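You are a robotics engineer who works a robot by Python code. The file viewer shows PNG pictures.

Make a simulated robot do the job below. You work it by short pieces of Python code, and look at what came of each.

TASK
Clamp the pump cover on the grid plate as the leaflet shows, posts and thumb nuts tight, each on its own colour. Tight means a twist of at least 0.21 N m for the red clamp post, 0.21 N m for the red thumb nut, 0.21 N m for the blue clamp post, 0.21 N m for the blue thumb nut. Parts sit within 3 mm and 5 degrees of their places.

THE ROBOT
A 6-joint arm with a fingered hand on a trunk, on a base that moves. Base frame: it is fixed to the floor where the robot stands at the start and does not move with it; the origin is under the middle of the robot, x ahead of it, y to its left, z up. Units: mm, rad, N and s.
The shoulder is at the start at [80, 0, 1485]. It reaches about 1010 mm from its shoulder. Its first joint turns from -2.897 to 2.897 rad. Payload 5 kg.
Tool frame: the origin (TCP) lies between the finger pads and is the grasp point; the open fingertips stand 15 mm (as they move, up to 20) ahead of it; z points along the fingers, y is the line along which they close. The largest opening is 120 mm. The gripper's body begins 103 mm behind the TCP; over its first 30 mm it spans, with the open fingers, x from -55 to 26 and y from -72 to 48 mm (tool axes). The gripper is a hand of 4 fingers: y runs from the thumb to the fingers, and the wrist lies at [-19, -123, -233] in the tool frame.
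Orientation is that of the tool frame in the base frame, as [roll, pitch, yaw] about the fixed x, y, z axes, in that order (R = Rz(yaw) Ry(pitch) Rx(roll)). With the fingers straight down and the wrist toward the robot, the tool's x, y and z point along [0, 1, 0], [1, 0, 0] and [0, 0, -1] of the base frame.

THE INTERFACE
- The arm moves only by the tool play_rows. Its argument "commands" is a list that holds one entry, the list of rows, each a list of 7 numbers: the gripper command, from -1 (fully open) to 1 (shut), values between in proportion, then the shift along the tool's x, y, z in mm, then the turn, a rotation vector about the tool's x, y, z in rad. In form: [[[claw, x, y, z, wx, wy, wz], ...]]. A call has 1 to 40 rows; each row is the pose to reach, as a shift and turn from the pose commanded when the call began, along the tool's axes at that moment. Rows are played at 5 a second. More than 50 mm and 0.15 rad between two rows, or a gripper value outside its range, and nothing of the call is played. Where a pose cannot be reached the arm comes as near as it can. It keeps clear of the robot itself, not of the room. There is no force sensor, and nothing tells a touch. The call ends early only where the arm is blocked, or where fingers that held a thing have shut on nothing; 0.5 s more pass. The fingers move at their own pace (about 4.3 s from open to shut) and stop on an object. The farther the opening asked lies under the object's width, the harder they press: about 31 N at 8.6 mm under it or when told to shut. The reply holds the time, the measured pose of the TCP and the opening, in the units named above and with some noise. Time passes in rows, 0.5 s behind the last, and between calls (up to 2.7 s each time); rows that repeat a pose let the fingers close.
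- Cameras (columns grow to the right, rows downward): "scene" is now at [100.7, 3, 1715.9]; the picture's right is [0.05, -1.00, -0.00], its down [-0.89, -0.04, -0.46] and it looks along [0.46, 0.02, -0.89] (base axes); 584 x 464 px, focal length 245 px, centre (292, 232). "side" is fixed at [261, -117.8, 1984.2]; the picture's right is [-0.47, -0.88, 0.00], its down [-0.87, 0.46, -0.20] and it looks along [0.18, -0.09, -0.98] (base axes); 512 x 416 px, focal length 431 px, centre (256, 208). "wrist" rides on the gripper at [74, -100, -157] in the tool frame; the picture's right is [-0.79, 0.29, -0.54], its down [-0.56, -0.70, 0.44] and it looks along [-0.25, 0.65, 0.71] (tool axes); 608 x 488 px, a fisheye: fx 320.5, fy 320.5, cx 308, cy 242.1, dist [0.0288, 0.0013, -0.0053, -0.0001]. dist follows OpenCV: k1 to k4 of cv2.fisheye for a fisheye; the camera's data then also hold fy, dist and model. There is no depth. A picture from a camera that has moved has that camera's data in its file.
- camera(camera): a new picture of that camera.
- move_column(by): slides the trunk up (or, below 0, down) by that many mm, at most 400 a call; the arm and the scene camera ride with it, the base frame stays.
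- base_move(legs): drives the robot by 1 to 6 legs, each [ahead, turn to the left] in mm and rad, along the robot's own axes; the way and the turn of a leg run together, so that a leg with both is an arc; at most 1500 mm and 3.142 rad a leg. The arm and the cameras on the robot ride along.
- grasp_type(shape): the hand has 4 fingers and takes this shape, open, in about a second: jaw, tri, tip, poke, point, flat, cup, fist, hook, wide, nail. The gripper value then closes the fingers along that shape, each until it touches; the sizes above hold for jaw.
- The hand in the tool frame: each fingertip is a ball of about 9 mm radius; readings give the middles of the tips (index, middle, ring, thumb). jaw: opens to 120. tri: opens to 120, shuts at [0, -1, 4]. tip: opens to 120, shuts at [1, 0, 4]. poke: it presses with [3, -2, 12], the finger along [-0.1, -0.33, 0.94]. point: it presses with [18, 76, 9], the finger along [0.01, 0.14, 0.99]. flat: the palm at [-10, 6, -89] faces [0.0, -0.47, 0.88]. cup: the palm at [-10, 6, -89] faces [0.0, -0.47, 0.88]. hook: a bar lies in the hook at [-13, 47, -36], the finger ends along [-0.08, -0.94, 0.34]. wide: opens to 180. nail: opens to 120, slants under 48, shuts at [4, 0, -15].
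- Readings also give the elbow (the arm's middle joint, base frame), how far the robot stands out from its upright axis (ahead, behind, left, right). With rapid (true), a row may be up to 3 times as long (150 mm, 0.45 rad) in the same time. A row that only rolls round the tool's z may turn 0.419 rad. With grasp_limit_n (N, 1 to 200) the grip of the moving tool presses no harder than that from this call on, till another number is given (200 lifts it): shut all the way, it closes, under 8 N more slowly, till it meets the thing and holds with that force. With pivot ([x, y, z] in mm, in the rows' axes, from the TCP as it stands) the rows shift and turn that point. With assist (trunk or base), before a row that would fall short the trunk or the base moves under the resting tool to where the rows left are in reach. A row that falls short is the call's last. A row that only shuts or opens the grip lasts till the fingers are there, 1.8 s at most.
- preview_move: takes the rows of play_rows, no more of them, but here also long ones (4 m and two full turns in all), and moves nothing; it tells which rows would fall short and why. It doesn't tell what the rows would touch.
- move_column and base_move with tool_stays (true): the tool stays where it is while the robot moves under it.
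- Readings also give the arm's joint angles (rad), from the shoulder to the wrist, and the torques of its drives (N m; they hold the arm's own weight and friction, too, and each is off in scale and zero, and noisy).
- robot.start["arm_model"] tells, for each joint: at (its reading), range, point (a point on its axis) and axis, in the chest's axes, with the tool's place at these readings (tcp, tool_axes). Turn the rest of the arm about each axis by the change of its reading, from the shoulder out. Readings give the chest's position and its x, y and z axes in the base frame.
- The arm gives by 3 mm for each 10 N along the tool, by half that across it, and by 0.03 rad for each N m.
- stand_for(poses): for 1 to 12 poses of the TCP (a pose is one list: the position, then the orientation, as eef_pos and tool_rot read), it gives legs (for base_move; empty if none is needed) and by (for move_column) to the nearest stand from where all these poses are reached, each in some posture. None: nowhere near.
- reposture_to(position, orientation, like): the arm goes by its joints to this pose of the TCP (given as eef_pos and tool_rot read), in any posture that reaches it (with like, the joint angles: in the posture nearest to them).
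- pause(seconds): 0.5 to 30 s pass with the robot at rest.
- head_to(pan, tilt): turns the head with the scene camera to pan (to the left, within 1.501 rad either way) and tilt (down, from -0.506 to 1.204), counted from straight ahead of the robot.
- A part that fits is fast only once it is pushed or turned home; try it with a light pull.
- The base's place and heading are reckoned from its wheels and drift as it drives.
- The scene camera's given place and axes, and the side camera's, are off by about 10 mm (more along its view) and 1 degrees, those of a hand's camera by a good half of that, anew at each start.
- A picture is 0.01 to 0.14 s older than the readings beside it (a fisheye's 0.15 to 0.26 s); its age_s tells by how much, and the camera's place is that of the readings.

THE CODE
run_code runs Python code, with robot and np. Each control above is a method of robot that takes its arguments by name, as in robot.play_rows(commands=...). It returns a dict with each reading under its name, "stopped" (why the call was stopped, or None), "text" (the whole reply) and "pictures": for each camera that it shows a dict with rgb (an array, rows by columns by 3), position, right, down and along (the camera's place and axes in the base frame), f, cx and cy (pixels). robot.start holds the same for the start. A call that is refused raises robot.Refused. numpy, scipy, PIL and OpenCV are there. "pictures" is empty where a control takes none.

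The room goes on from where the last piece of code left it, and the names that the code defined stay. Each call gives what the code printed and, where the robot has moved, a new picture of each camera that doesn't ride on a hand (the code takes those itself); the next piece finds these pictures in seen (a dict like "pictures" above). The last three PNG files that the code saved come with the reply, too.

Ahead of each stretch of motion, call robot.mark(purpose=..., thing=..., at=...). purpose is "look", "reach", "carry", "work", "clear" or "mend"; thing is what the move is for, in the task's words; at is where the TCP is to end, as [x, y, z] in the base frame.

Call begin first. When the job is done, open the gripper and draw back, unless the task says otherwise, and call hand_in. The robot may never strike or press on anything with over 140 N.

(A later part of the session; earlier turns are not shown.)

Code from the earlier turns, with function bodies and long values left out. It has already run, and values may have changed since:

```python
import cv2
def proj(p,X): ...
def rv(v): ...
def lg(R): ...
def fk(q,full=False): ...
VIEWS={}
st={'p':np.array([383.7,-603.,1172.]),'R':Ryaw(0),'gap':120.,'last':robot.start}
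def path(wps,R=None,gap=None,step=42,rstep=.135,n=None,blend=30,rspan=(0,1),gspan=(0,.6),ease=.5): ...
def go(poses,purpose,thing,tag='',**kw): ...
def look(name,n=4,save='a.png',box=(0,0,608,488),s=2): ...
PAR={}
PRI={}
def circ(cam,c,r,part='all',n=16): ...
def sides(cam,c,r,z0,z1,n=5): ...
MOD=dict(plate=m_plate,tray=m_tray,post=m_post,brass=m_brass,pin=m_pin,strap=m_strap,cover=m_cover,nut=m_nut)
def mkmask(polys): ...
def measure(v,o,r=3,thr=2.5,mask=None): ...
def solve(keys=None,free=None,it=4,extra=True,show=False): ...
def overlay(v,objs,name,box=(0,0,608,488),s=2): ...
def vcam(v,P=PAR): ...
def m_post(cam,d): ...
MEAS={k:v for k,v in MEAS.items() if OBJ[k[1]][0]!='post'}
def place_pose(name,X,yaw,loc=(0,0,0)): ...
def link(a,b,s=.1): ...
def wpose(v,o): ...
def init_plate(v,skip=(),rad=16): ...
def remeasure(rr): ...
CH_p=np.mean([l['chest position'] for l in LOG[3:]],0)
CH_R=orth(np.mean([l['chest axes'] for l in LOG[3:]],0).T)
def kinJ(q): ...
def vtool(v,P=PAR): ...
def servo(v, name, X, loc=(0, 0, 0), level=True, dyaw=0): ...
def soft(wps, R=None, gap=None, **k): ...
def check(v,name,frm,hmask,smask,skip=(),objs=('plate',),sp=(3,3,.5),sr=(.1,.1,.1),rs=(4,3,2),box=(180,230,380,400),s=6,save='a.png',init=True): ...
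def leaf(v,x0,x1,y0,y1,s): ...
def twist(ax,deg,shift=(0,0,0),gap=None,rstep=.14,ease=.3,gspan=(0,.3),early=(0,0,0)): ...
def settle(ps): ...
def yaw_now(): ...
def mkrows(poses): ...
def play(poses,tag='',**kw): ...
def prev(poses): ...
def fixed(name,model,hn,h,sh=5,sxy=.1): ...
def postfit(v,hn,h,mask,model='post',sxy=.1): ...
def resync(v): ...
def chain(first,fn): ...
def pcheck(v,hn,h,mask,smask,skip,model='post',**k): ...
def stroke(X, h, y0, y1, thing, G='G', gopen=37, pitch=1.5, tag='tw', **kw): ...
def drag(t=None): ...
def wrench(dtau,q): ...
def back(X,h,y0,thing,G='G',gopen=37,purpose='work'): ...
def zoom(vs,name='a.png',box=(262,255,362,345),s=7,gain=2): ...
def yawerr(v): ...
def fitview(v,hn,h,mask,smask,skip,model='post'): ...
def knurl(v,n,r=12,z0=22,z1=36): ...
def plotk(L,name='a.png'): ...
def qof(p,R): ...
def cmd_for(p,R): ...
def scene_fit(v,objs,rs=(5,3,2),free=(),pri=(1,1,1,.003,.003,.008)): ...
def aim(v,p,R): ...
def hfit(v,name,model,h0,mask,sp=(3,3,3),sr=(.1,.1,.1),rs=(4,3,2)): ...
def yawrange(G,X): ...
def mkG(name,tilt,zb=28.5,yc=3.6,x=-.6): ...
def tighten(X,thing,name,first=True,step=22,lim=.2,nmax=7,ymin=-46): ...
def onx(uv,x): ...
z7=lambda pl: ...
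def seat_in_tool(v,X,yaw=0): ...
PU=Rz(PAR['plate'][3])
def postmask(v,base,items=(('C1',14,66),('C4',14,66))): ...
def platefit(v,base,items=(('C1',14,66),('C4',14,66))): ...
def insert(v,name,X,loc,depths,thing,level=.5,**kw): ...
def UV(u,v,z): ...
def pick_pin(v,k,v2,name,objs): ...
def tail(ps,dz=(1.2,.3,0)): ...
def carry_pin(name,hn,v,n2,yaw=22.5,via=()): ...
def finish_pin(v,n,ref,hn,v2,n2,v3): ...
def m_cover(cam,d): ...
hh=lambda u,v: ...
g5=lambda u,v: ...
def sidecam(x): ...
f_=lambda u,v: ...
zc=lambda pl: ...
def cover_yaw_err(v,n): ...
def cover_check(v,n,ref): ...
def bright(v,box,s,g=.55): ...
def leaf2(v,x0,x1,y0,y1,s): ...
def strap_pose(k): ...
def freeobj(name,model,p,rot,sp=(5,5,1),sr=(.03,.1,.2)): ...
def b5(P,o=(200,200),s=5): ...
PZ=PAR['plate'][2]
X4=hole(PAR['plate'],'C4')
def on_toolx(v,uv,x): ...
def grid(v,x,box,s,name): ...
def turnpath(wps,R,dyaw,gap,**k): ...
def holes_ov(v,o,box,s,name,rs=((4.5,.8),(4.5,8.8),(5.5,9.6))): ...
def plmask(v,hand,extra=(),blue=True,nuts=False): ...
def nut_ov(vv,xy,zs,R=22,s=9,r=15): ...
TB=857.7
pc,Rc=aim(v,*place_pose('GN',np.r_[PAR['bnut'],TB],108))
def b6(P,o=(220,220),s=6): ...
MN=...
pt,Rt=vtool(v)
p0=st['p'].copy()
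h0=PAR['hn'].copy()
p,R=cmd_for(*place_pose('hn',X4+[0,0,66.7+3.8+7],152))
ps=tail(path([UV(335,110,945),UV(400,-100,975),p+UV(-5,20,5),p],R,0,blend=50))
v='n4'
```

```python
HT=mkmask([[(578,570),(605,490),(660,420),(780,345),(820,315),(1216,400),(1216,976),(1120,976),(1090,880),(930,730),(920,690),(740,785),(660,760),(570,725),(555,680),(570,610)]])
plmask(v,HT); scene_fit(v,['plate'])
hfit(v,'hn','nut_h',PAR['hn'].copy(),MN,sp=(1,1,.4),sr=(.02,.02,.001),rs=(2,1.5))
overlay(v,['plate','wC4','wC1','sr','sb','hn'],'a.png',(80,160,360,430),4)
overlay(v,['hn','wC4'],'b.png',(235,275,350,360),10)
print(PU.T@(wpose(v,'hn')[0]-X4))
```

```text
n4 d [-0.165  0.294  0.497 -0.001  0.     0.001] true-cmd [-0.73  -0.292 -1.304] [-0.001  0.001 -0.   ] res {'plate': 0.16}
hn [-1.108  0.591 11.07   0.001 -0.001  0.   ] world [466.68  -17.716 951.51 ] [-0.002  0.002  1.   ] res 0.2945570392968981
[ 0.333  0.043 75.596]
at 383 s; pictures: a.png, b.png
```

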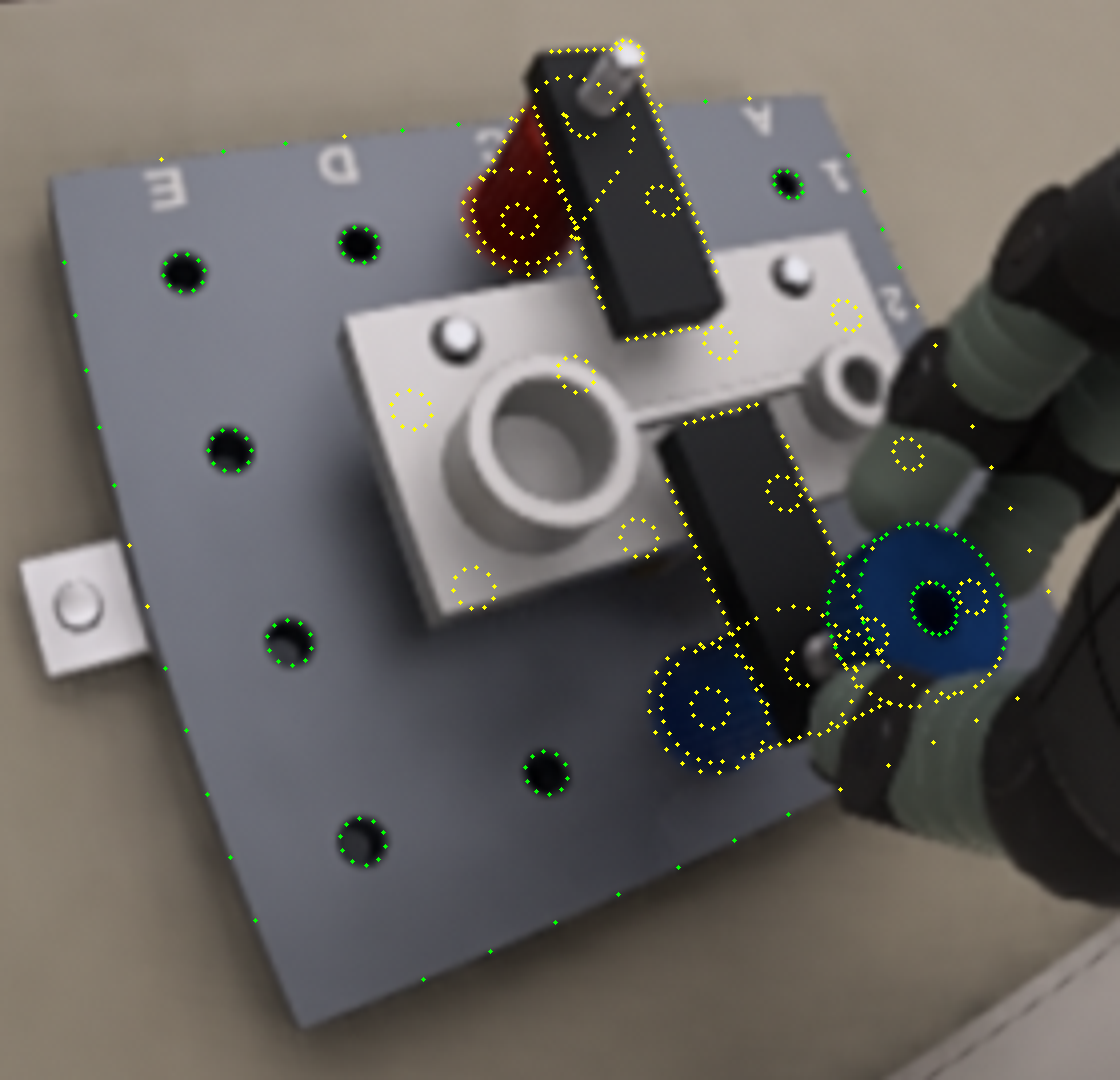

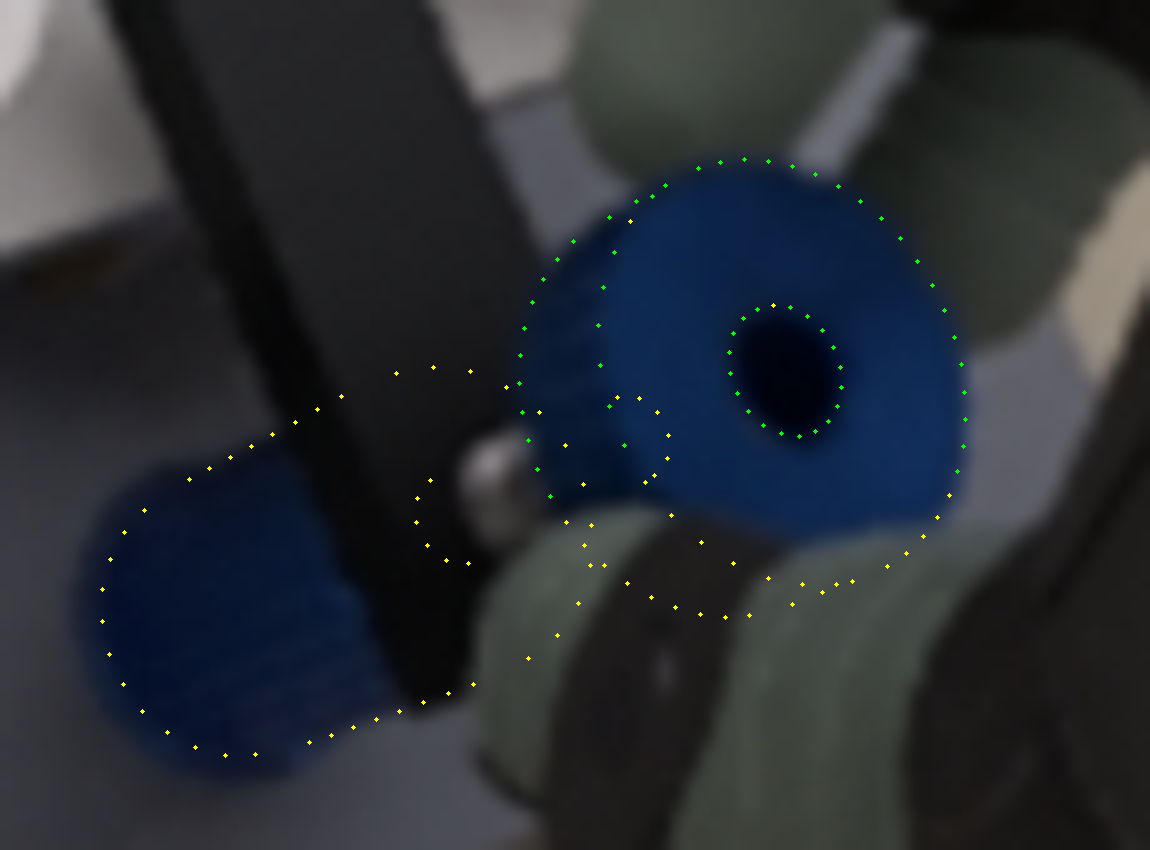

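```python
p,R=servo(v,'hn',X4+[0,0,70.5],level=False)
r=go([(p+[0,0,d],R,0) for d in (3,1,-1,-3,-4.5,-5)],'carry','blue thumb nut','ins')
def nutview(v,X,name='hn',mask=None,sp=(1,1,2),sr=(.03,.03,.001),hand=None,save='b.png'):
    look(v,save=None); plmask(v,HT if hand is None else hand,nuts=True); scene_fit(v,['plate'],rs=(5,3,2),pri=(1,1,1,.003,.003,.015))
    hfit(v,name,'nut_h',PAR[name].copy(),MN if mask is None else mask,sp=sp,sr=sr,rs=(3,2,1.5))
    print('nut',PU.T@(wpose(v,name)[0]-X))
    if save: overlay(v,[name,'sb','sr'],save,(220,250,370,380),8)
nutview('n5',X4,sp=(.3,.3,2))
```

```text
part at [466.68  -17.716 951.51 ] to go [-0.293 -0.165 -5.096] axis [-0.002  0.002  1.   ]
ins t 384.1 pos [466.2 -18.4 955.5] err [-0.875  0.432  1.711] rerr [ 1. -1.  0.] gap 22.2 stop None
    tips [[11.9, 18.4, 4.7], [-11.9, 20.8, 4.5], [-32.9, -6.6, -75.8], [-1.4, -23.2, 3.3]] tq [0.81, 18.02, 2.63, 8.92, 1.29, -0.47, -0.34]
n5 cam in read [  74.869 -102.757 -158.029] [-0.606  0.842  2.452] in cmd [  75.104 -101.693 -159.706] [-0.608  0.84   2.451]
n5 d [ 0.139  0.438 -0.232 -0.    -0.002  0.002] true-cmd [-0.759 -0.715 -0.375] [-0.001 -0.     0.001] res {'plate': 0.23}
hn [-1.235  0.199 10.836 -0.011 -0.01   0.   ] world [466.779 -18.373 942.58 ] [-0.002 -0.013  1.   ] res 0.27659509735996296
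nut [ 0.178 -0.604 66.666]
at 384 s; pictures: scene, side, b.png
```

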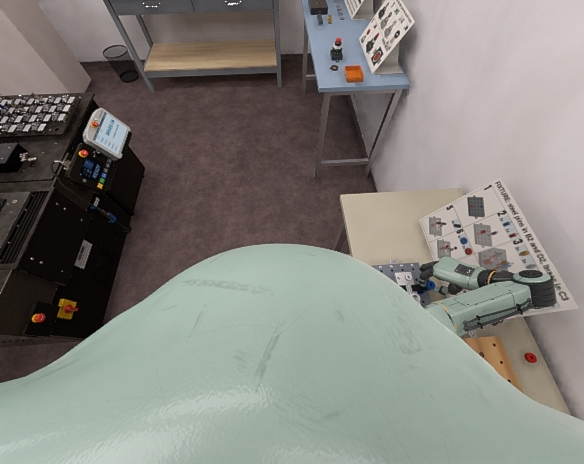

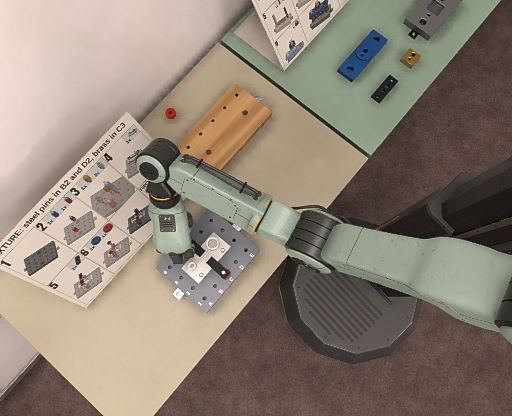

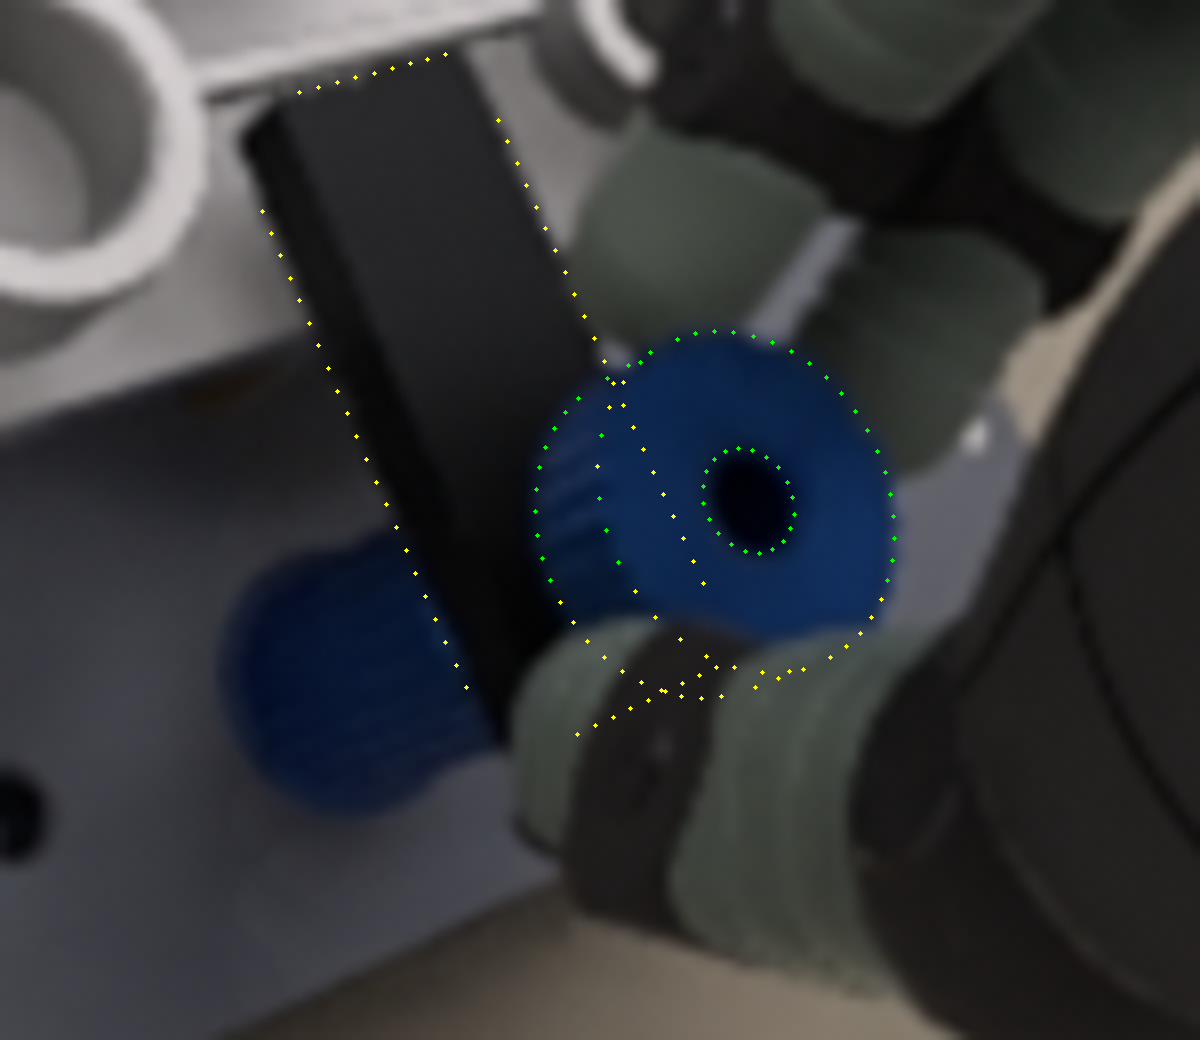

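```python
def axis_cmd(v,X):
    return np.array(X)-(vtool(v)[0]-VIEWS[v]['cmd_p'])
AX=axis_cmd('n5',X4)
ps=settle(twist(AX,-25,shift=(0,0,-3.5),early=UV(-.1,.3,0)))
r=go(ps,'work','blue thumb nut','tw0')
nutview('n6',X4,sp=(.3,.3,2))
```

```text
tw0 t 385.6 pos [466.2 -20.6 949.7] err [ 0.028 -2.194 -0.589] rerr [ 2. -1.  3.] gap 22.3 stop None
    tips [[11.9, 18.4, 4.7], [-10.9, 20.3, 5.2], [-32.9, -6.6, -75.8], [0.1, -22.8, 3.2]] tq [-0.91, 15.77, 1.92, 8.6, 1.33, 0.11, -0.4]
n6 cam in read [  73.223  -98.554 -157.941] [-0.61   0.839  2.453] in cmd [  74.513 -100.707 -157.109] [-0.611  0.84   2.449]
Traceback (most recent call last):
  File "code104", line 5, in plmask
    vtool(v); c=vcam(v); m=hand.copy(); P0=np.array(PAR['plate'][:3]); a=np.linspace(0,2*np.pi,16)
    ~~~~~^^^
  File "code22", line 13, in vtool
    w['tp']=(p2+w['eef'])/2; w['tR']=Rot.from_matrix([R2,w['Rt']]).mean().as_matrix(); w['J']=kinJ(w['q'])
                                                                                              ~~~~^^^^^^^^
  File "code22", line 5, in kinJ
    p,R,pts,axs=fk(np.array(q),True)
                ~~^^^^^^^^^^^^^^^^^^
  File "code5", line 14, in fk
    pts.append(R@PT[i]+t);axs.append(R@a)
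                                     ~^~
ValueError: matmul: Input operand 1 does not have enough dimensions (has 0, gufunc core with signature (n?,k),(k,m?)->(n?,m?) requires 1)
at 386 s; pictures: scene, side
```

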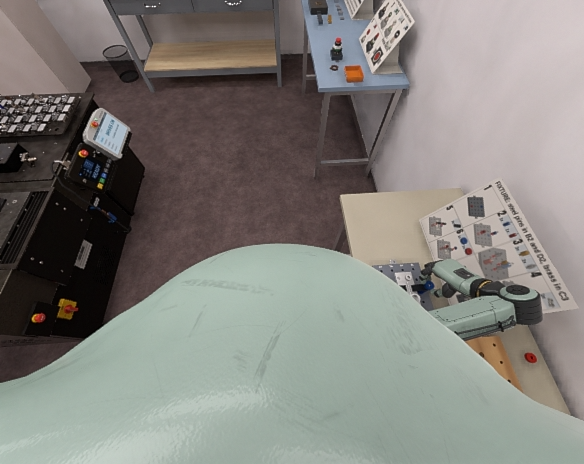

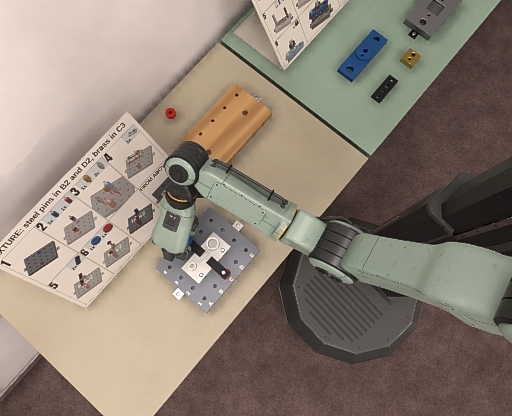

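```python
AXC=AX.copy()
AX=np.array(robot.start['arm_model']['axis'],float)
print(fk(np.array(st['last']['joint angles']))[0]@CH_R.T+CH_p)
nutview('n6',X4,sp=(.3,.3,2))
```

```text
[466.228 -18.556 950.758]
n6 cam in read [  73.223  -98.554 -157.941] [-0.61   0.839  2.453] in cmd [  74.513 -100.707 -157.109] [-0.611  0.84   2.449]
n6 d [ 0.239  1.597  1.488 -0.003 -0.001  0.001] true-cmd [-0.538 -0.232 -0.951] [-0.002  0.001  0.001] res {'plate': 0.38}
hn [-1.002  0.06  10.7   -0.002 -0.014  0.   ] world [466.435 -18.029 938.639] [ 0.003 -0.008  1.   ] res 0.28296393566198397
nut [-0.011 -0.156 62.725]
at 386 s; pictures: b.png
```

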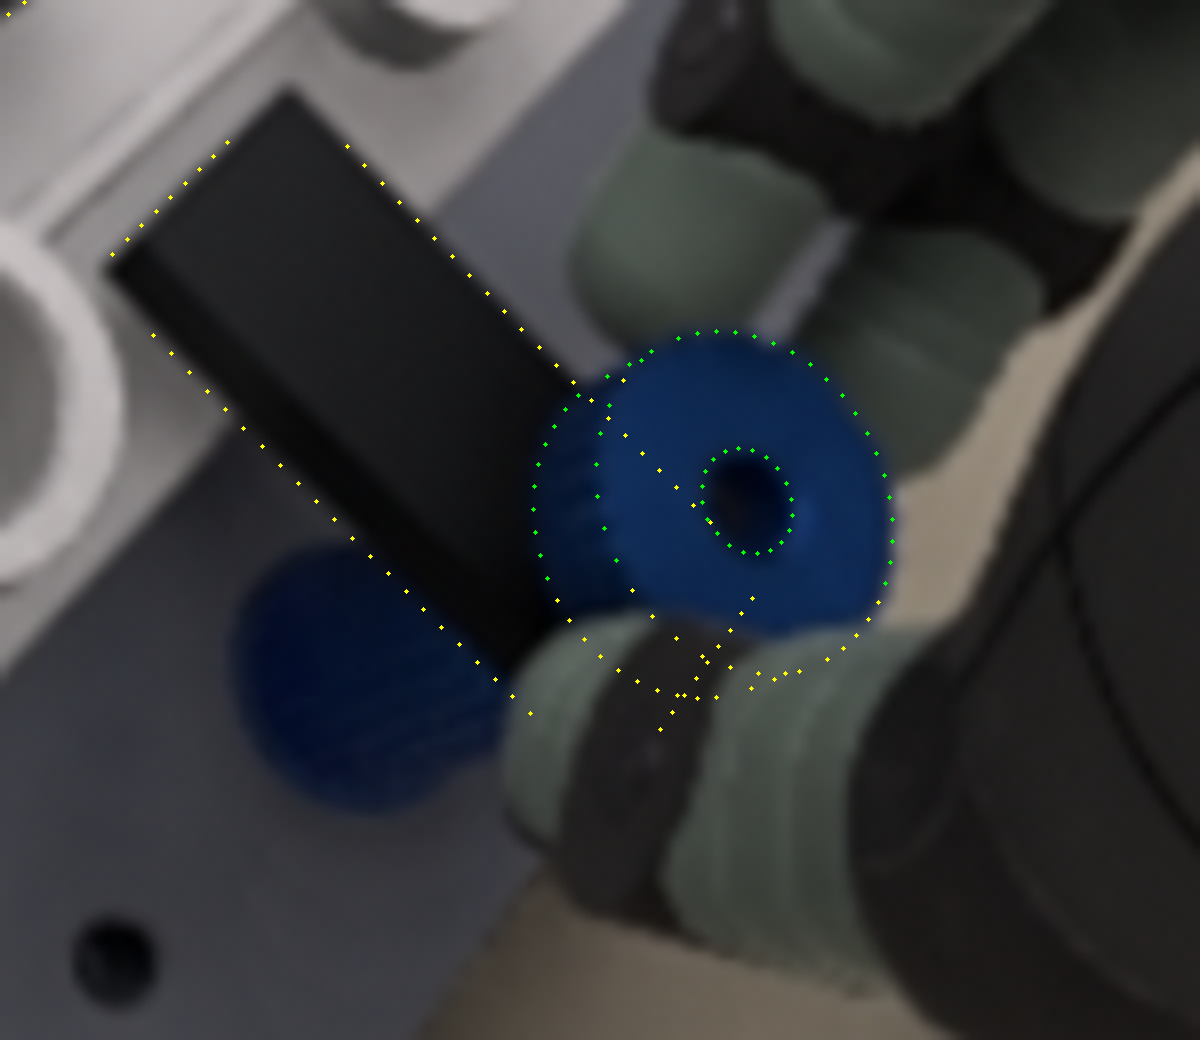

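```python
AXC=axis_cmd('n6',X4)
def tcph(v): return vtool(v)[0][2]-PZ
print(tcph('n6'))
ps=twist(AXC,-56-yaw_now(),rstep=.147,ease=.2)
ps=[(a-[0,0,3.9*min(1,(i+1)/5)],b,g) for i,(a,b,g) in enumerate(ps)]
print(qof(*ps[-1][:2]))
r=go(settle(ps),'work','blue thumb nut','tw1')
nutview('n7',X4,sp=(.3,.3,2)); print(tcph('n7'),drag())
```

```text
73.42438928136028
(array([ 0.808,  0.419,  0.   ,  1.285, -0.619, -1.937,  1.846]), True)
tw1 t 390.8 pos [467.1 -16.1 948.9] err [-0.619  0.833  2.511] rerr [-3. -9.  4.] gap 22.6 stop None
    tips [[10.5, 18.2, 4.7], [-10.8, 19.6, 4.4], [-33.0, -4.7, -77.9], [0.6, -23.8, 3.4]] tq [-0.56, 14.55, 1.42, 7.34, -0.88, -0.51, -0.51]
n7 cam in read [  74.719  -99.165 -156.86 ] [-0.609  0.837  2.454] in cmd [  73.302 -101.639 -159.102] [-0.602  0.85   2.452]
n7 d [-0.407 -2.111 -0.382 -0.    -0.002  0.023] true-cmd [-1.398 -1.536 -0.37 ] [-0.003 -0.011  0.028] res {'plate': 0.28}
hn [-0.292  0.193 10.355 -0.009 -0.036  0.   ] world [466.256 -18.799 935.665] [-0.019  0.035  0.999] res 0.4192436879639961
nut [-0.466 -0.802 59.751]
70.10562921443545 [-0.018  0.066]
at 391 s; pictures: scene, side, b.png
```

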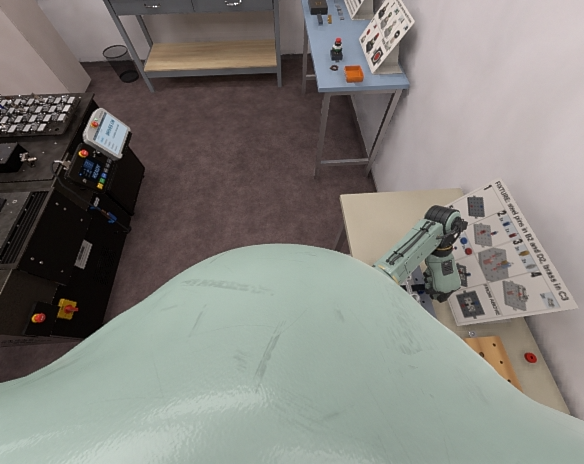

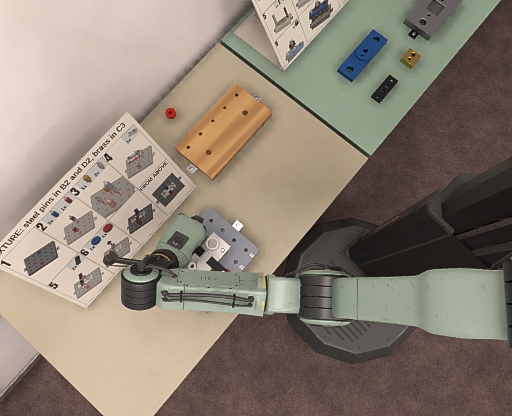

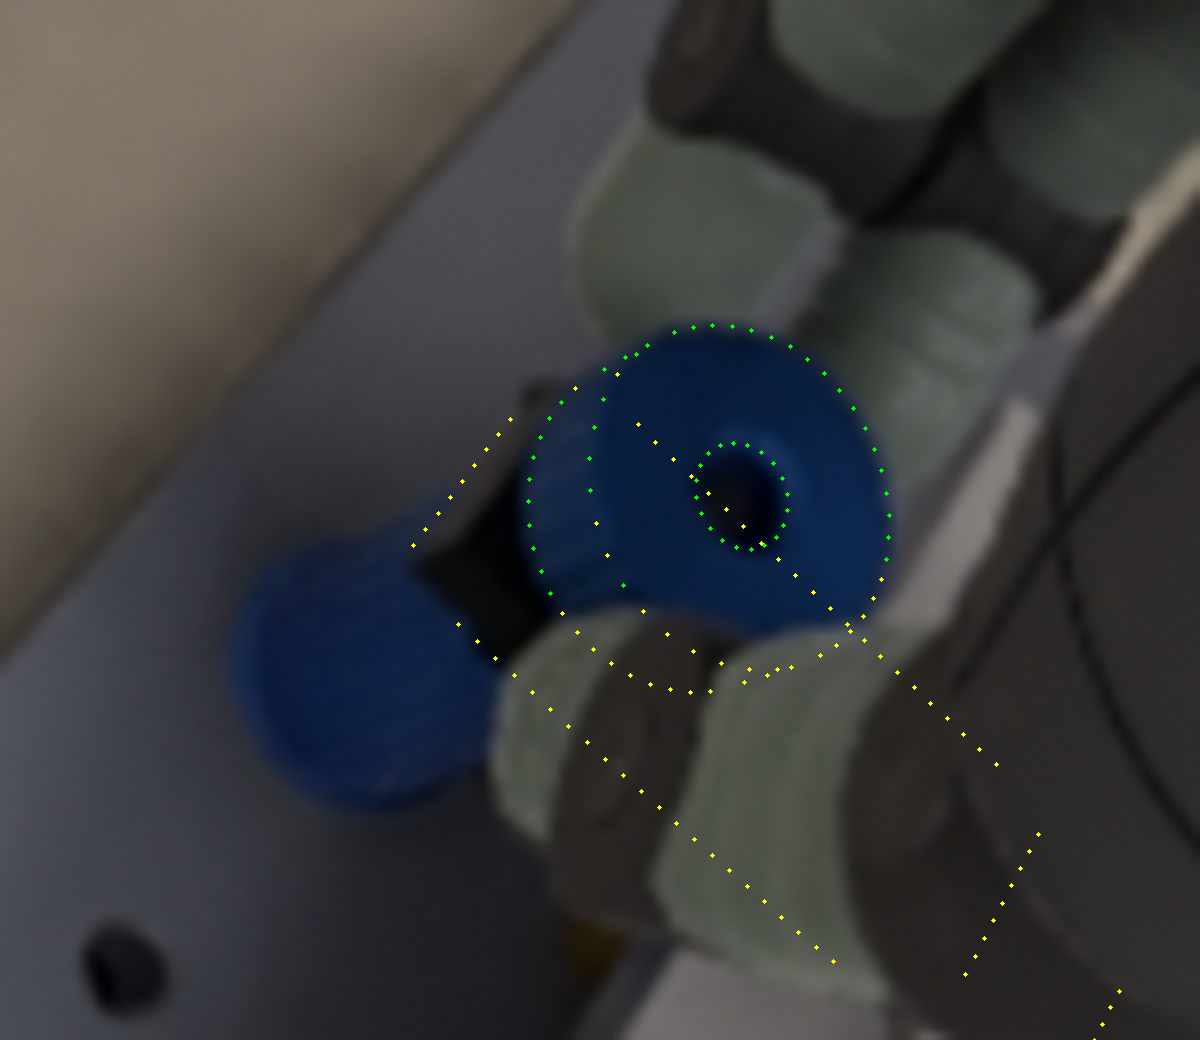

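```python
mkG('GT',0.0,zb=0.0,yc=.5,x=-.6)
def ring(X,y0,y1,h0,h1,gap,rstep=.147,ease=.2,hop=0.,G='GT',nb=4):
    n=int(np.ceil((1+ease*.5)*abs(np.radians(y1-y0))/rstep)); out=[]
    p0,R0=cmd_for(*place_pose(G,X+[0,0,h0],y0)); dp=st['p']-p0; dw=lg(st['R']@R0.T)
    for i in range(1,n+1):
        t=i/n; u=(1-ease)*t+ease*t*t*(3-2*t)
        p,R=cmd_for(*place_pose(G,X+[0,0,h0+(h1-h0)*u+hop*min(1,4*u,4*(1-u))],y0+(y1-y0)*u)); k=max(0,1-i/min(nb,n))
        out.append((p+k*dp,rv(k*dw)@R,gap))
    return out
for y in (152,127,60,0,-56):
    p,R=place_pose('GT',X4+[0,0,70],y); a,b=cmd_for(p,R); print(y,p-a,lg(R@b.T))
ps=[(st['p'],st['R'],39)]+settle(ring(X4,yaw_now(),168,70,69.6,39,hop=1.5))
print(len(ps),qof(*ps[-1][:2]))
r=go(ps,'work','blue thumb nut','back')
look('n8')
```

```text
152 [-1.023 -0.352 -1.943] [-0.001  0.002 -0.003]
127 [-0.904 -0.291 -1.907] [-0.001  0.003 -0.003]
60 [-0.753 -0.315 -1.862] [ 0.     0.002 -0.002]
0 [-0.8   -0.204 -1.896] [-0.     0.001  0.001]
-56 [-0.659 -0.401 -1.936] [-0.001  0.001  0.001]
32 (array([ 1.191,  0.633,  0.   ,  0.923,  0.51 , -1.967, -2.187]), True)
back t 398.5 pos [468.2 -17.2 947.8] err [0.365 0.941 0.314] rerr [ 4. -0.  1.] gap 38.8 stop None
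    tips [[11.7, 27.6, 4.9], [-10.8, 28.8, 5.2], [-32.9, -8.5, -66.4], [-0.1, -29.6, 4.0]] tq [-1.1, 20.24, 2.19, 7.71, 0.91, -0.56, -0.3]
n8 cam in read [  75.532  -99.707 -158.617] [-0.609  0.836  2.452] in cmd [  75.049 -100.096 -158.547] [-0.613  0.835  2.449]
at 398 s; pictures: scene, side, a.png
```

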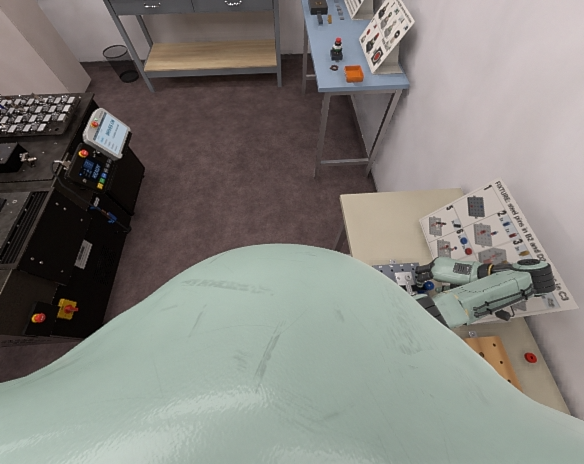

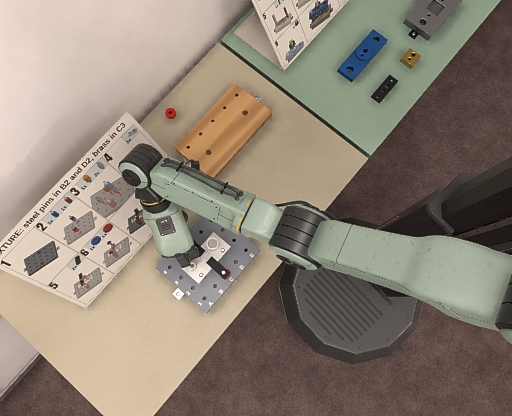

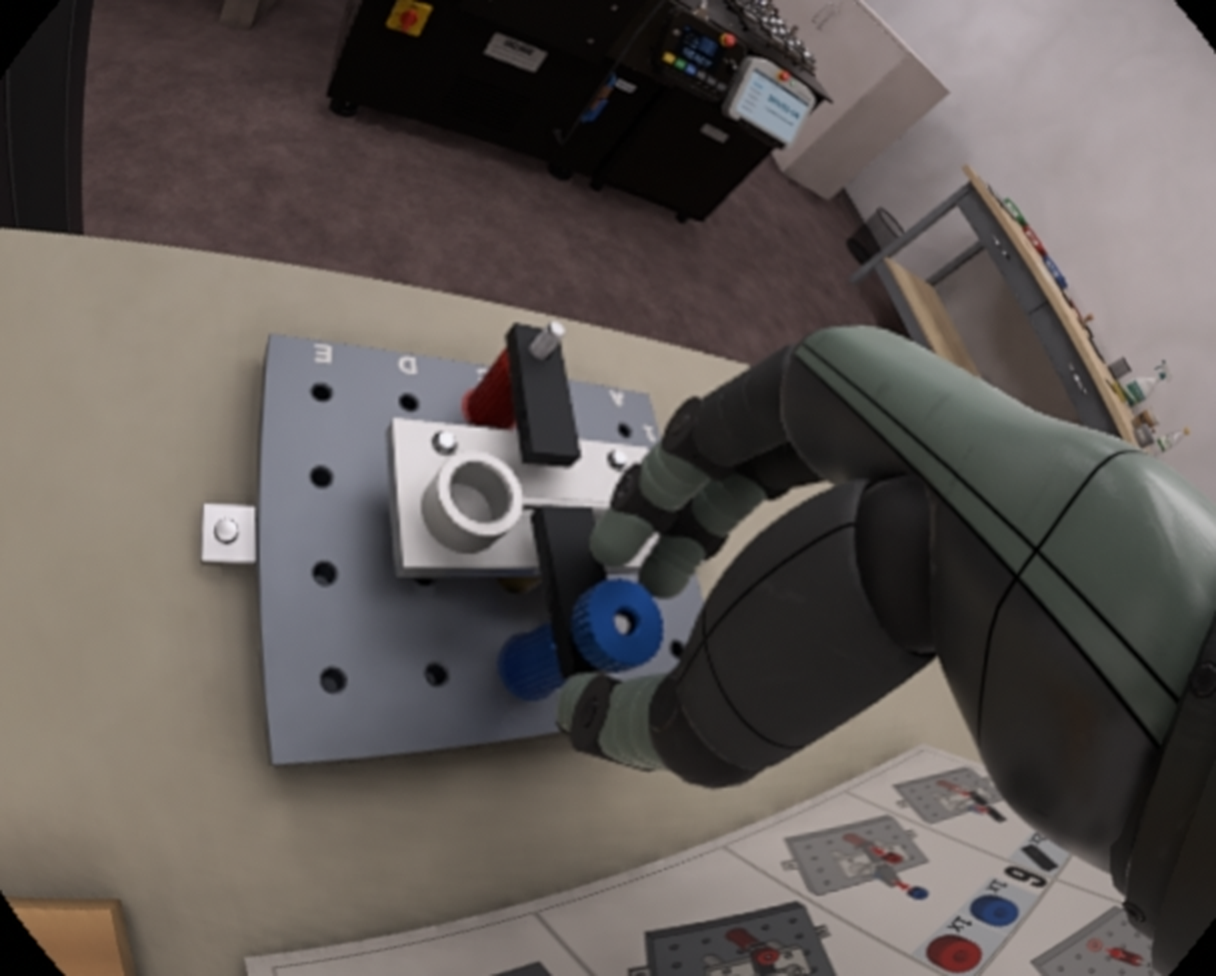

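```python
O39=mkmask([[(583,545),(605,490),(660,420),(780,345),(820,315),(1216,400),(1216,976),(1120,976),(1090,880),(930,730),(920,690),(740,795),(660,780),(570,745),(550,710),(565,673),(660,670),(700,610),(690,585),(670,602),(640,592),(635,570),(600,570)]])
fixed('fb','nut_h','C4',59.5,sh=3,sxy=.15); fixed('fr','nut_h','C1',59.5,sh=3,sxy=.15)
def nutmask(v,X):
    c=vcam(v); a=np.linspace(0,2*np.pi,24); m=np.ones((488,608),np.uint8)
    H=cv2.convexHull(np.int32(proj(c,np.vstack([X+np.c_[15*np.cos(a),15*np.sin(a),0*a+z] for z in (54,71)])))); cv2.fillConvexPoly(m,H,0); cv2.polylines(m,[H],True,0,5); return m
def opencheck(v,X,fn,sn,hand=O39,save='b.png',box=(220,230,370,380)):
    plmask(v,hand,nuts=True); scene_fit(v,['plate'],rs=(5,3,2),pri=(1,1,1,.003,.003,.02))
    PRI[fn][0][2]=PAR[fn][2]
    for rr in (3,2,1.5): measure(v,fn,rr,mask=hand); solve([(v,fn)],[fn],extra=False)
    PRI[sn][1][:]=[.7,.4,.2,.003,.003,.2]; mm=hand*nutmask(v,X)
    for rr in (4,2,1.5):
        measure(v,sn,rr,mask=mm)
        if (v,sn) in MEAS: solve([(v,sn)],[sn],extra=False)
    pt,Rt=vtool(v)
    print('nut',PAR[fn],'in tool',Rt.T@(X+PAR[fn]-pt),'tcph',round(tcph(v),1),'tilt',Rt[:2,2],'| strap',PU.T@(PAR[sn][:3]-X),round((np.degrees(PAR[sn][5]-PAR['plate'][3])+90)%180-90,1))
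    if save: overlay(v,[fn,sn],save,box,7)
opencheck('n8',X4,'fb','sb')
```

```text
n8 d [-0.545  0.28   0.438  0.003 -0.001 -0.017] true-cmd [-1.15   0.051 -0.919] [ 0.006 -0.    -0.018] res {'plate': 0.21}
nut [-0.071 -0.25  60.918] in tool [0.146 0.353 9.735] tcph 70.7 tilt [0.001 0.002] | strap [ 1.341  0.25  41.405] 0.8
at 398 s; pictures: b.png
```

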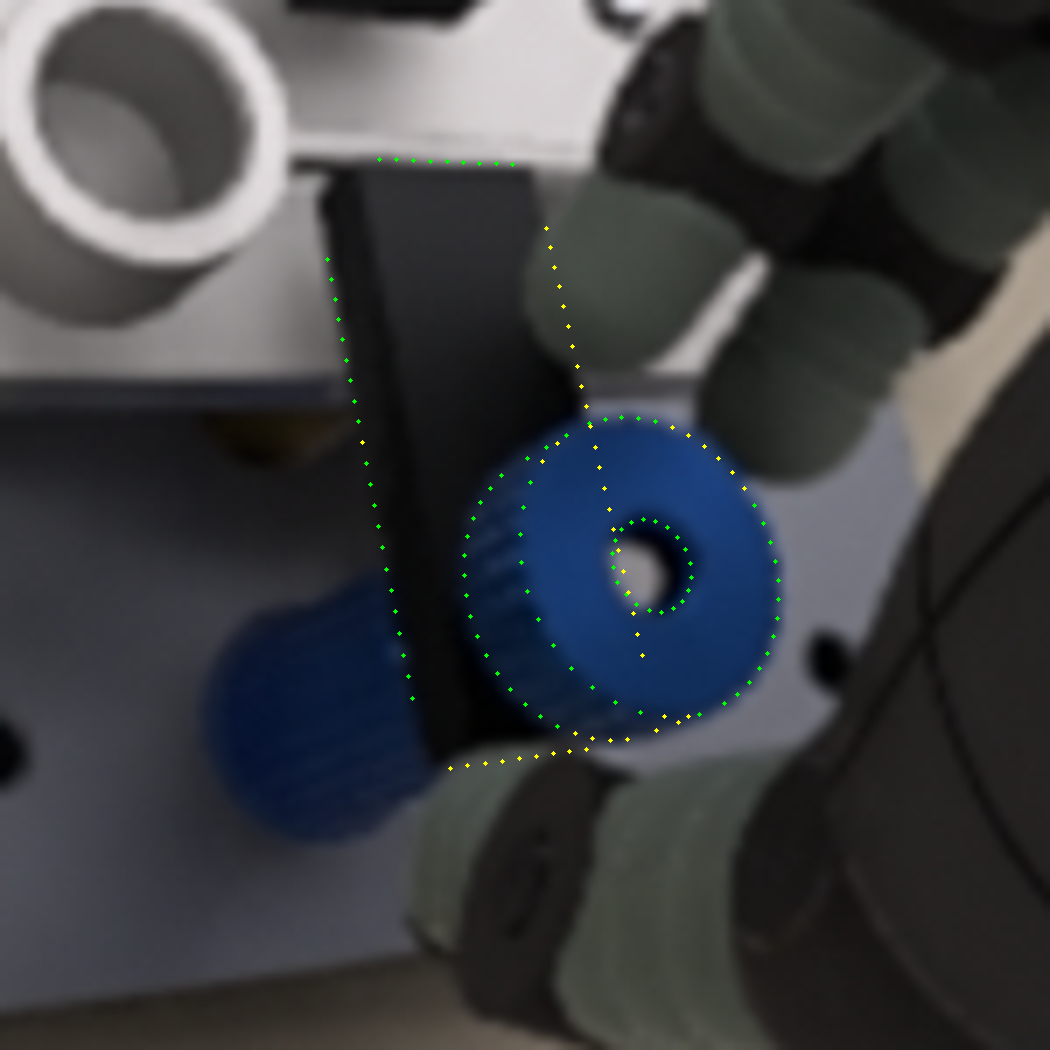

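```python
def nstroke(X,y1,h0,h1,thing,**kw):
    y0=yaw_now()
    ps=[(st['p'],st['R'],0)]+settle(ring(X,y0,y1,h0,h1,0))
    r=go(ps,'work',thing,'tw',**kw); print('   drag',drag()); return r
def nback(X,y0,h0,h1,thing,hop=1.5,gap=39):
    ps=[(st['p'],st['R'],gap)]+settle(ring(X,yaw_now(),y0,h0,h1,gap,hop=hop))
    return go(ps,'work',thing,'back')
r=nstroke(X4,-58,69.3,68.6,'blue thumb nut',grasp_limit_n=8)
nutview('n9',X4,sp=(.3,.3,2),save='a.png'); print(tcph('n9'))
r=nback(X4,168,68.6,69.3,'blue thumb nut')
look('n10',save=None); opencheck('n10',X4,'fb','sb')
```

```text
tw t 406.2 pos [467.1 -16.5 946.7] err [-0.196  0.223  0.243] rerr [ 4. -7.  0.] gap 19.6 stop None
    tips [[11.2, 17.7, 5.2], [-11.9, 19.0, 4.3], [-32.6, -4.8, -77.4], [0.4, -21.3, 4.1]] tq [-0.35, 16.19, 1.78, 6.57, -1.19, -0.33, -0.38]
   drag [-0.019  0.056]
n9 cam in read [  73.802  -99.281 -158.641] [-0.607  0.837  2.452] in cmd [  72.436  -99.723 -159.399] [-0.597  0.841  2.455]
n9 d [ 0.068 -0.944  0.538  0.    -0.002  0.014] true-cmd [-0.746 -1.142 -0.88 ] [ 0.004 -0.008  0.017] res {'plate': 0.17}
hn [ 0.008  0.08   9.773 -0.017 -0.055  0.   ] world [466.725 -17.854 935.805] [-0.028  0.048  0.998] res 0.3629721997179647
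nut [ 0.323 -0.103 59.891]
69.66305278046923
back t 413.9 pos [467.6 -18.3 948.9] err [-0.236 -0.16   1.714] rerr [ 2. -4.  2.] gap 36.2 stop None
    tips [[12.5, 28.7, 4.7], [-12.5, 29.4, 4.8], [-33.7, -9.4, -66.4], [-0.1, -29.5, 4.2]] tq [0.24, 19.35, 1.24, 6.71, 0.98, -0.54, -0.36]
n10 cam in read [  72.234 -101.165 -158.837] [-0.609  0.838  2.453] in cmd [  72.698 -100.625 -160.654] [-0.611  0.833  2.451]
n10 d [-0.527 -1.473 -0.412  0.001 -0.004 -0.005] true-cmd [-0.773 -1.318 -0.199] [ 0.002 -0.006 -0.006] res {'plate': 0.21}
nut [-0.19  -0.359 60.498] in tool [-1.008  1.177 10.567] tcph 71.1 tilt [ 0.007 -0.001] | strap [ 1.132  0.453 41.429] 1.0
at 414 s; pictures: scene, side, a.png, b.png
```

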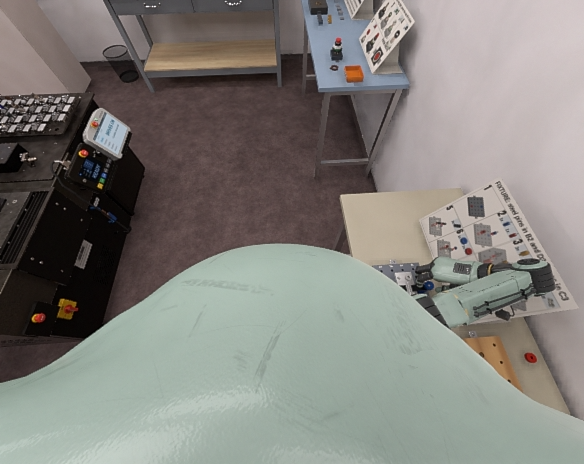

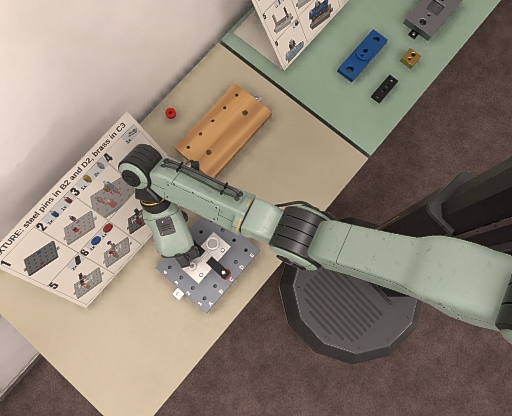

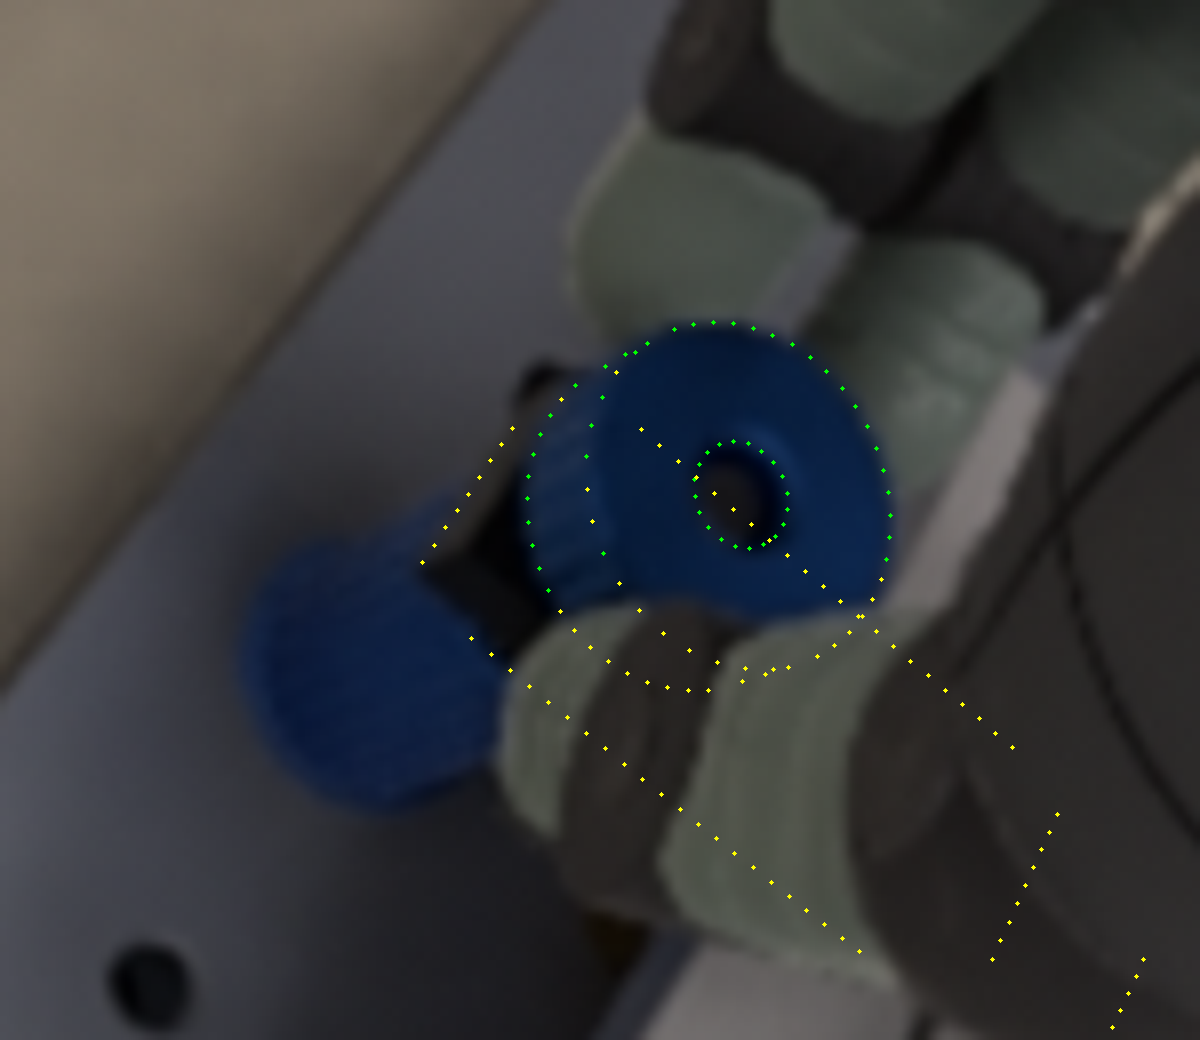

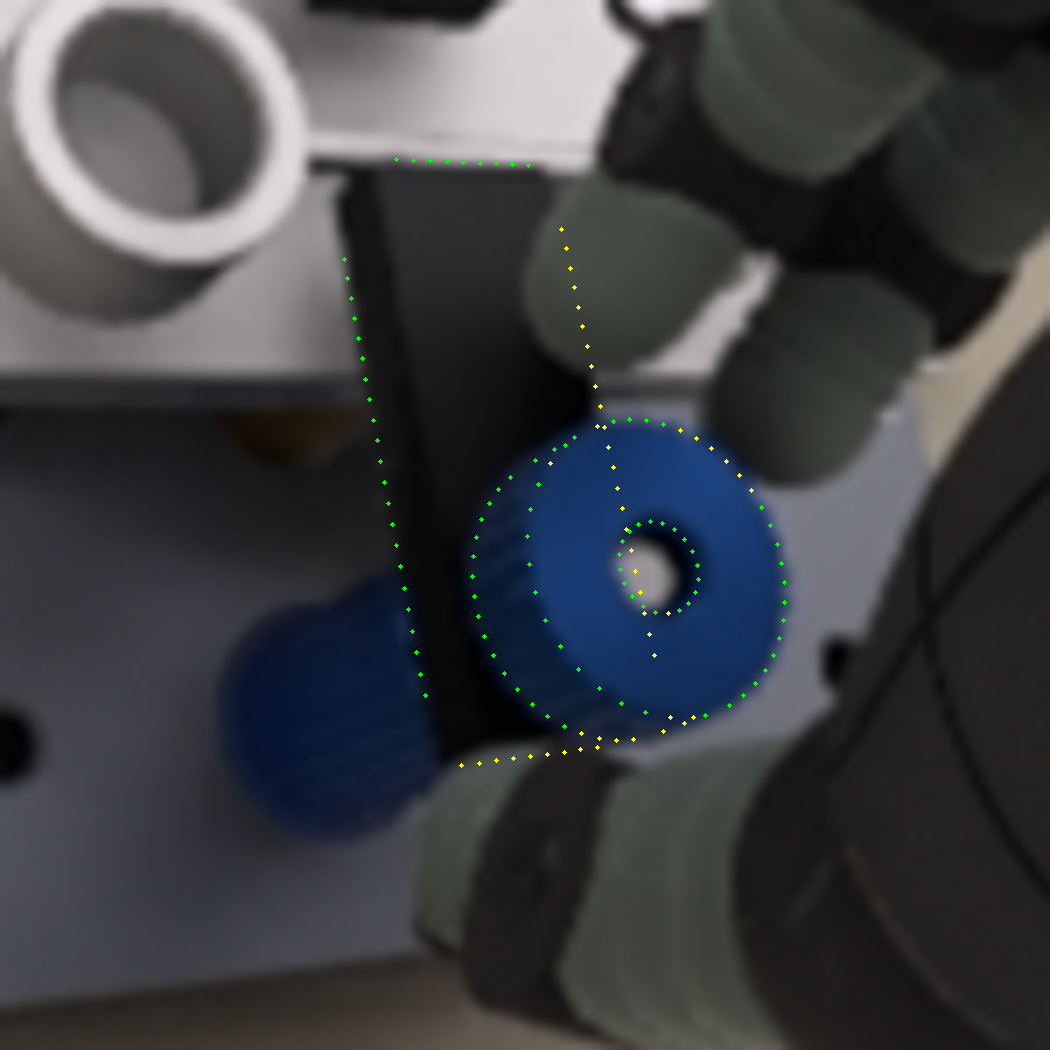

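```python
PRI['fb'][0][:2]=[-.1,-.25]; PRI['fb'][1][:2]=.02; PRI['fr'][1][:2]=.02
for vv in ('n8','n10'): solve([(vv,'fb')],['fb'],extra=False); print(vv,PAR['fb'])
def retrue(v,k=.8):
    pt,Rt=vtool(v); w=VIEWS[v]; d=w['J']@PAR['intr'][3:]
    e=(pt-w['cmd_p'])-(d[:3]+[0,0,.6]); er=lg(Rt@w['cmd_R'].T)-d[3:]; er[2]=lg(w['tR']@w['cmd_R'].T)[2]
    st['p']=st['p']+k*e; st['R']=rv(.5*er)@st['R']; w['cmd_p']=st['p'].copy(); w['cmd_R']=st['R'].copy()
def nstroke(X,y1,h0,h1,thing,**kw):
    y0=yaw_now(); p,R=cmd_for(*place_pose('GT',X+[0,0,h0],y0))
    ps=chain([(p,R,0),(p,R,0)],lambda:settle(ring(X,y0,y1,h0,h1,0)))
    r=go(ps,'work',thing,'tw',**kw); print('   drag',drag()); return r
retrue('n10')
for i in (11,12):
    r=nstroke(X4,-58,69.5,68.8,'blue thumb nut')
    if abs(drag()[0])>.08: break
    r=nback(X4,168,68.8,69.5,'blue thumb nut')
    v='n%d'%i; look(v,save=None); opencheck(v,X4,'fb','sb'); retrue(v)
```

```text
n8 [-0.101 -0.254 60.854]
n10 [-0.109 -0.261 60.469]
tw t 420.7 pos [468.6 -16.6 947.6] err [1.305 0.123 0.943] rerr [ 0. -2.  3.] gap 19.7 stop None
    tips [[10.6, 19.5, 4.8], [-10.4, 20.7, 4.9], [-33.2, -6.2, -76.5], [0.1, -21.1, 3.6]] tq [-0.08, 14.31, 2.87, 7.09, -1.24, -0.46, -0.4]
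   drag [-0.     0.057]
back t 428.5 pos [467.  -18.3 948.3] err [-0.835 -0.16   0.914] rerr [ 1.  1. -1.] gap 39.1 stop None
    tips [[10.7, 29.5, 4.4], [-10.6, 29.4, 4.6], [-32.3, -7.8, -65.0], [0.3, -30.4, 3.4]] tq [-1.87, 20.44, 2.49, 6.32, 1.06, -0.56, -0.22]
n11 cam in read [  73.798 -100.662 -157.593] [-0.606  0.839  2.453] in cmd [  74.363  -99.952 -158.35 ] [-0.608  0.839  2.453]
n11 d [ 0.251  0.575  0.781  0.002 -0.002 -0.016] true-cmd [-1.076 -0.226 -0.531] [ 0.001  0.    -0.019] res {'plate': 0.24}
nut [-0.101 -0.255 59.458] in tool [-0.146  0.522 11.482] tcph 70.9 tilt [ 0.    -0.002] | strap [ 1.277  0.193 41.4  ] 1.0
tw t 435.3 pos [467.2 -16.9 945.4] err [-0.095 -0.177 -1.257] rerr [-3.  0.  3.] gap 21.7 stop None
    tips [[11.9, 18.1, 5.4], [-12.4, 19.3, 5.2], [-33.3, -5.0, -76.4], [0.3, -21.9, 3.3]] tq [-1.57, 14.33, 1.16, 6.78, -0.64, -0.91, -0.42]
   drag [-0.014  0.049]
back t 443.0 pos [466.7 -17.5 946. ] err [-1.135  0.64  -1.386] rerr [-2.  2.  1.] gap 38.8 stop None
    tips [[10.9, 28.4, 5.3], [-12.1, 28.7, 4.7], [-32.7, -8.8, -65.0], [0.1, -29.8, 2.9]] tq [-1.08, 18.58, 2.73, 8.0, 1.01, -0.75, -0.4]
n12 cam in read [  73.882 -100.479 -157.419] [-0.608  0.84   2.452] in cmd [  72.888  -99.641 -156.055] [-0.604  0.844  2.452]
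n12 d [ 0.375  0.473  1.046  0.004 -0.002 -0.006] true-cmd [-1.452  0.563 -2.532] [-0.     0.003 -0.007] res {'plate': 0.24}
nut [-0.098 -0.252 58.467] in tool [ 0.519 -0.04  10.475] tcph 68.9 tilt [-0.002 -0.004] | strap [ 1.471  0.054 41.38 ] 0.9
at 443 s; pictures: scene, side, b.png
```

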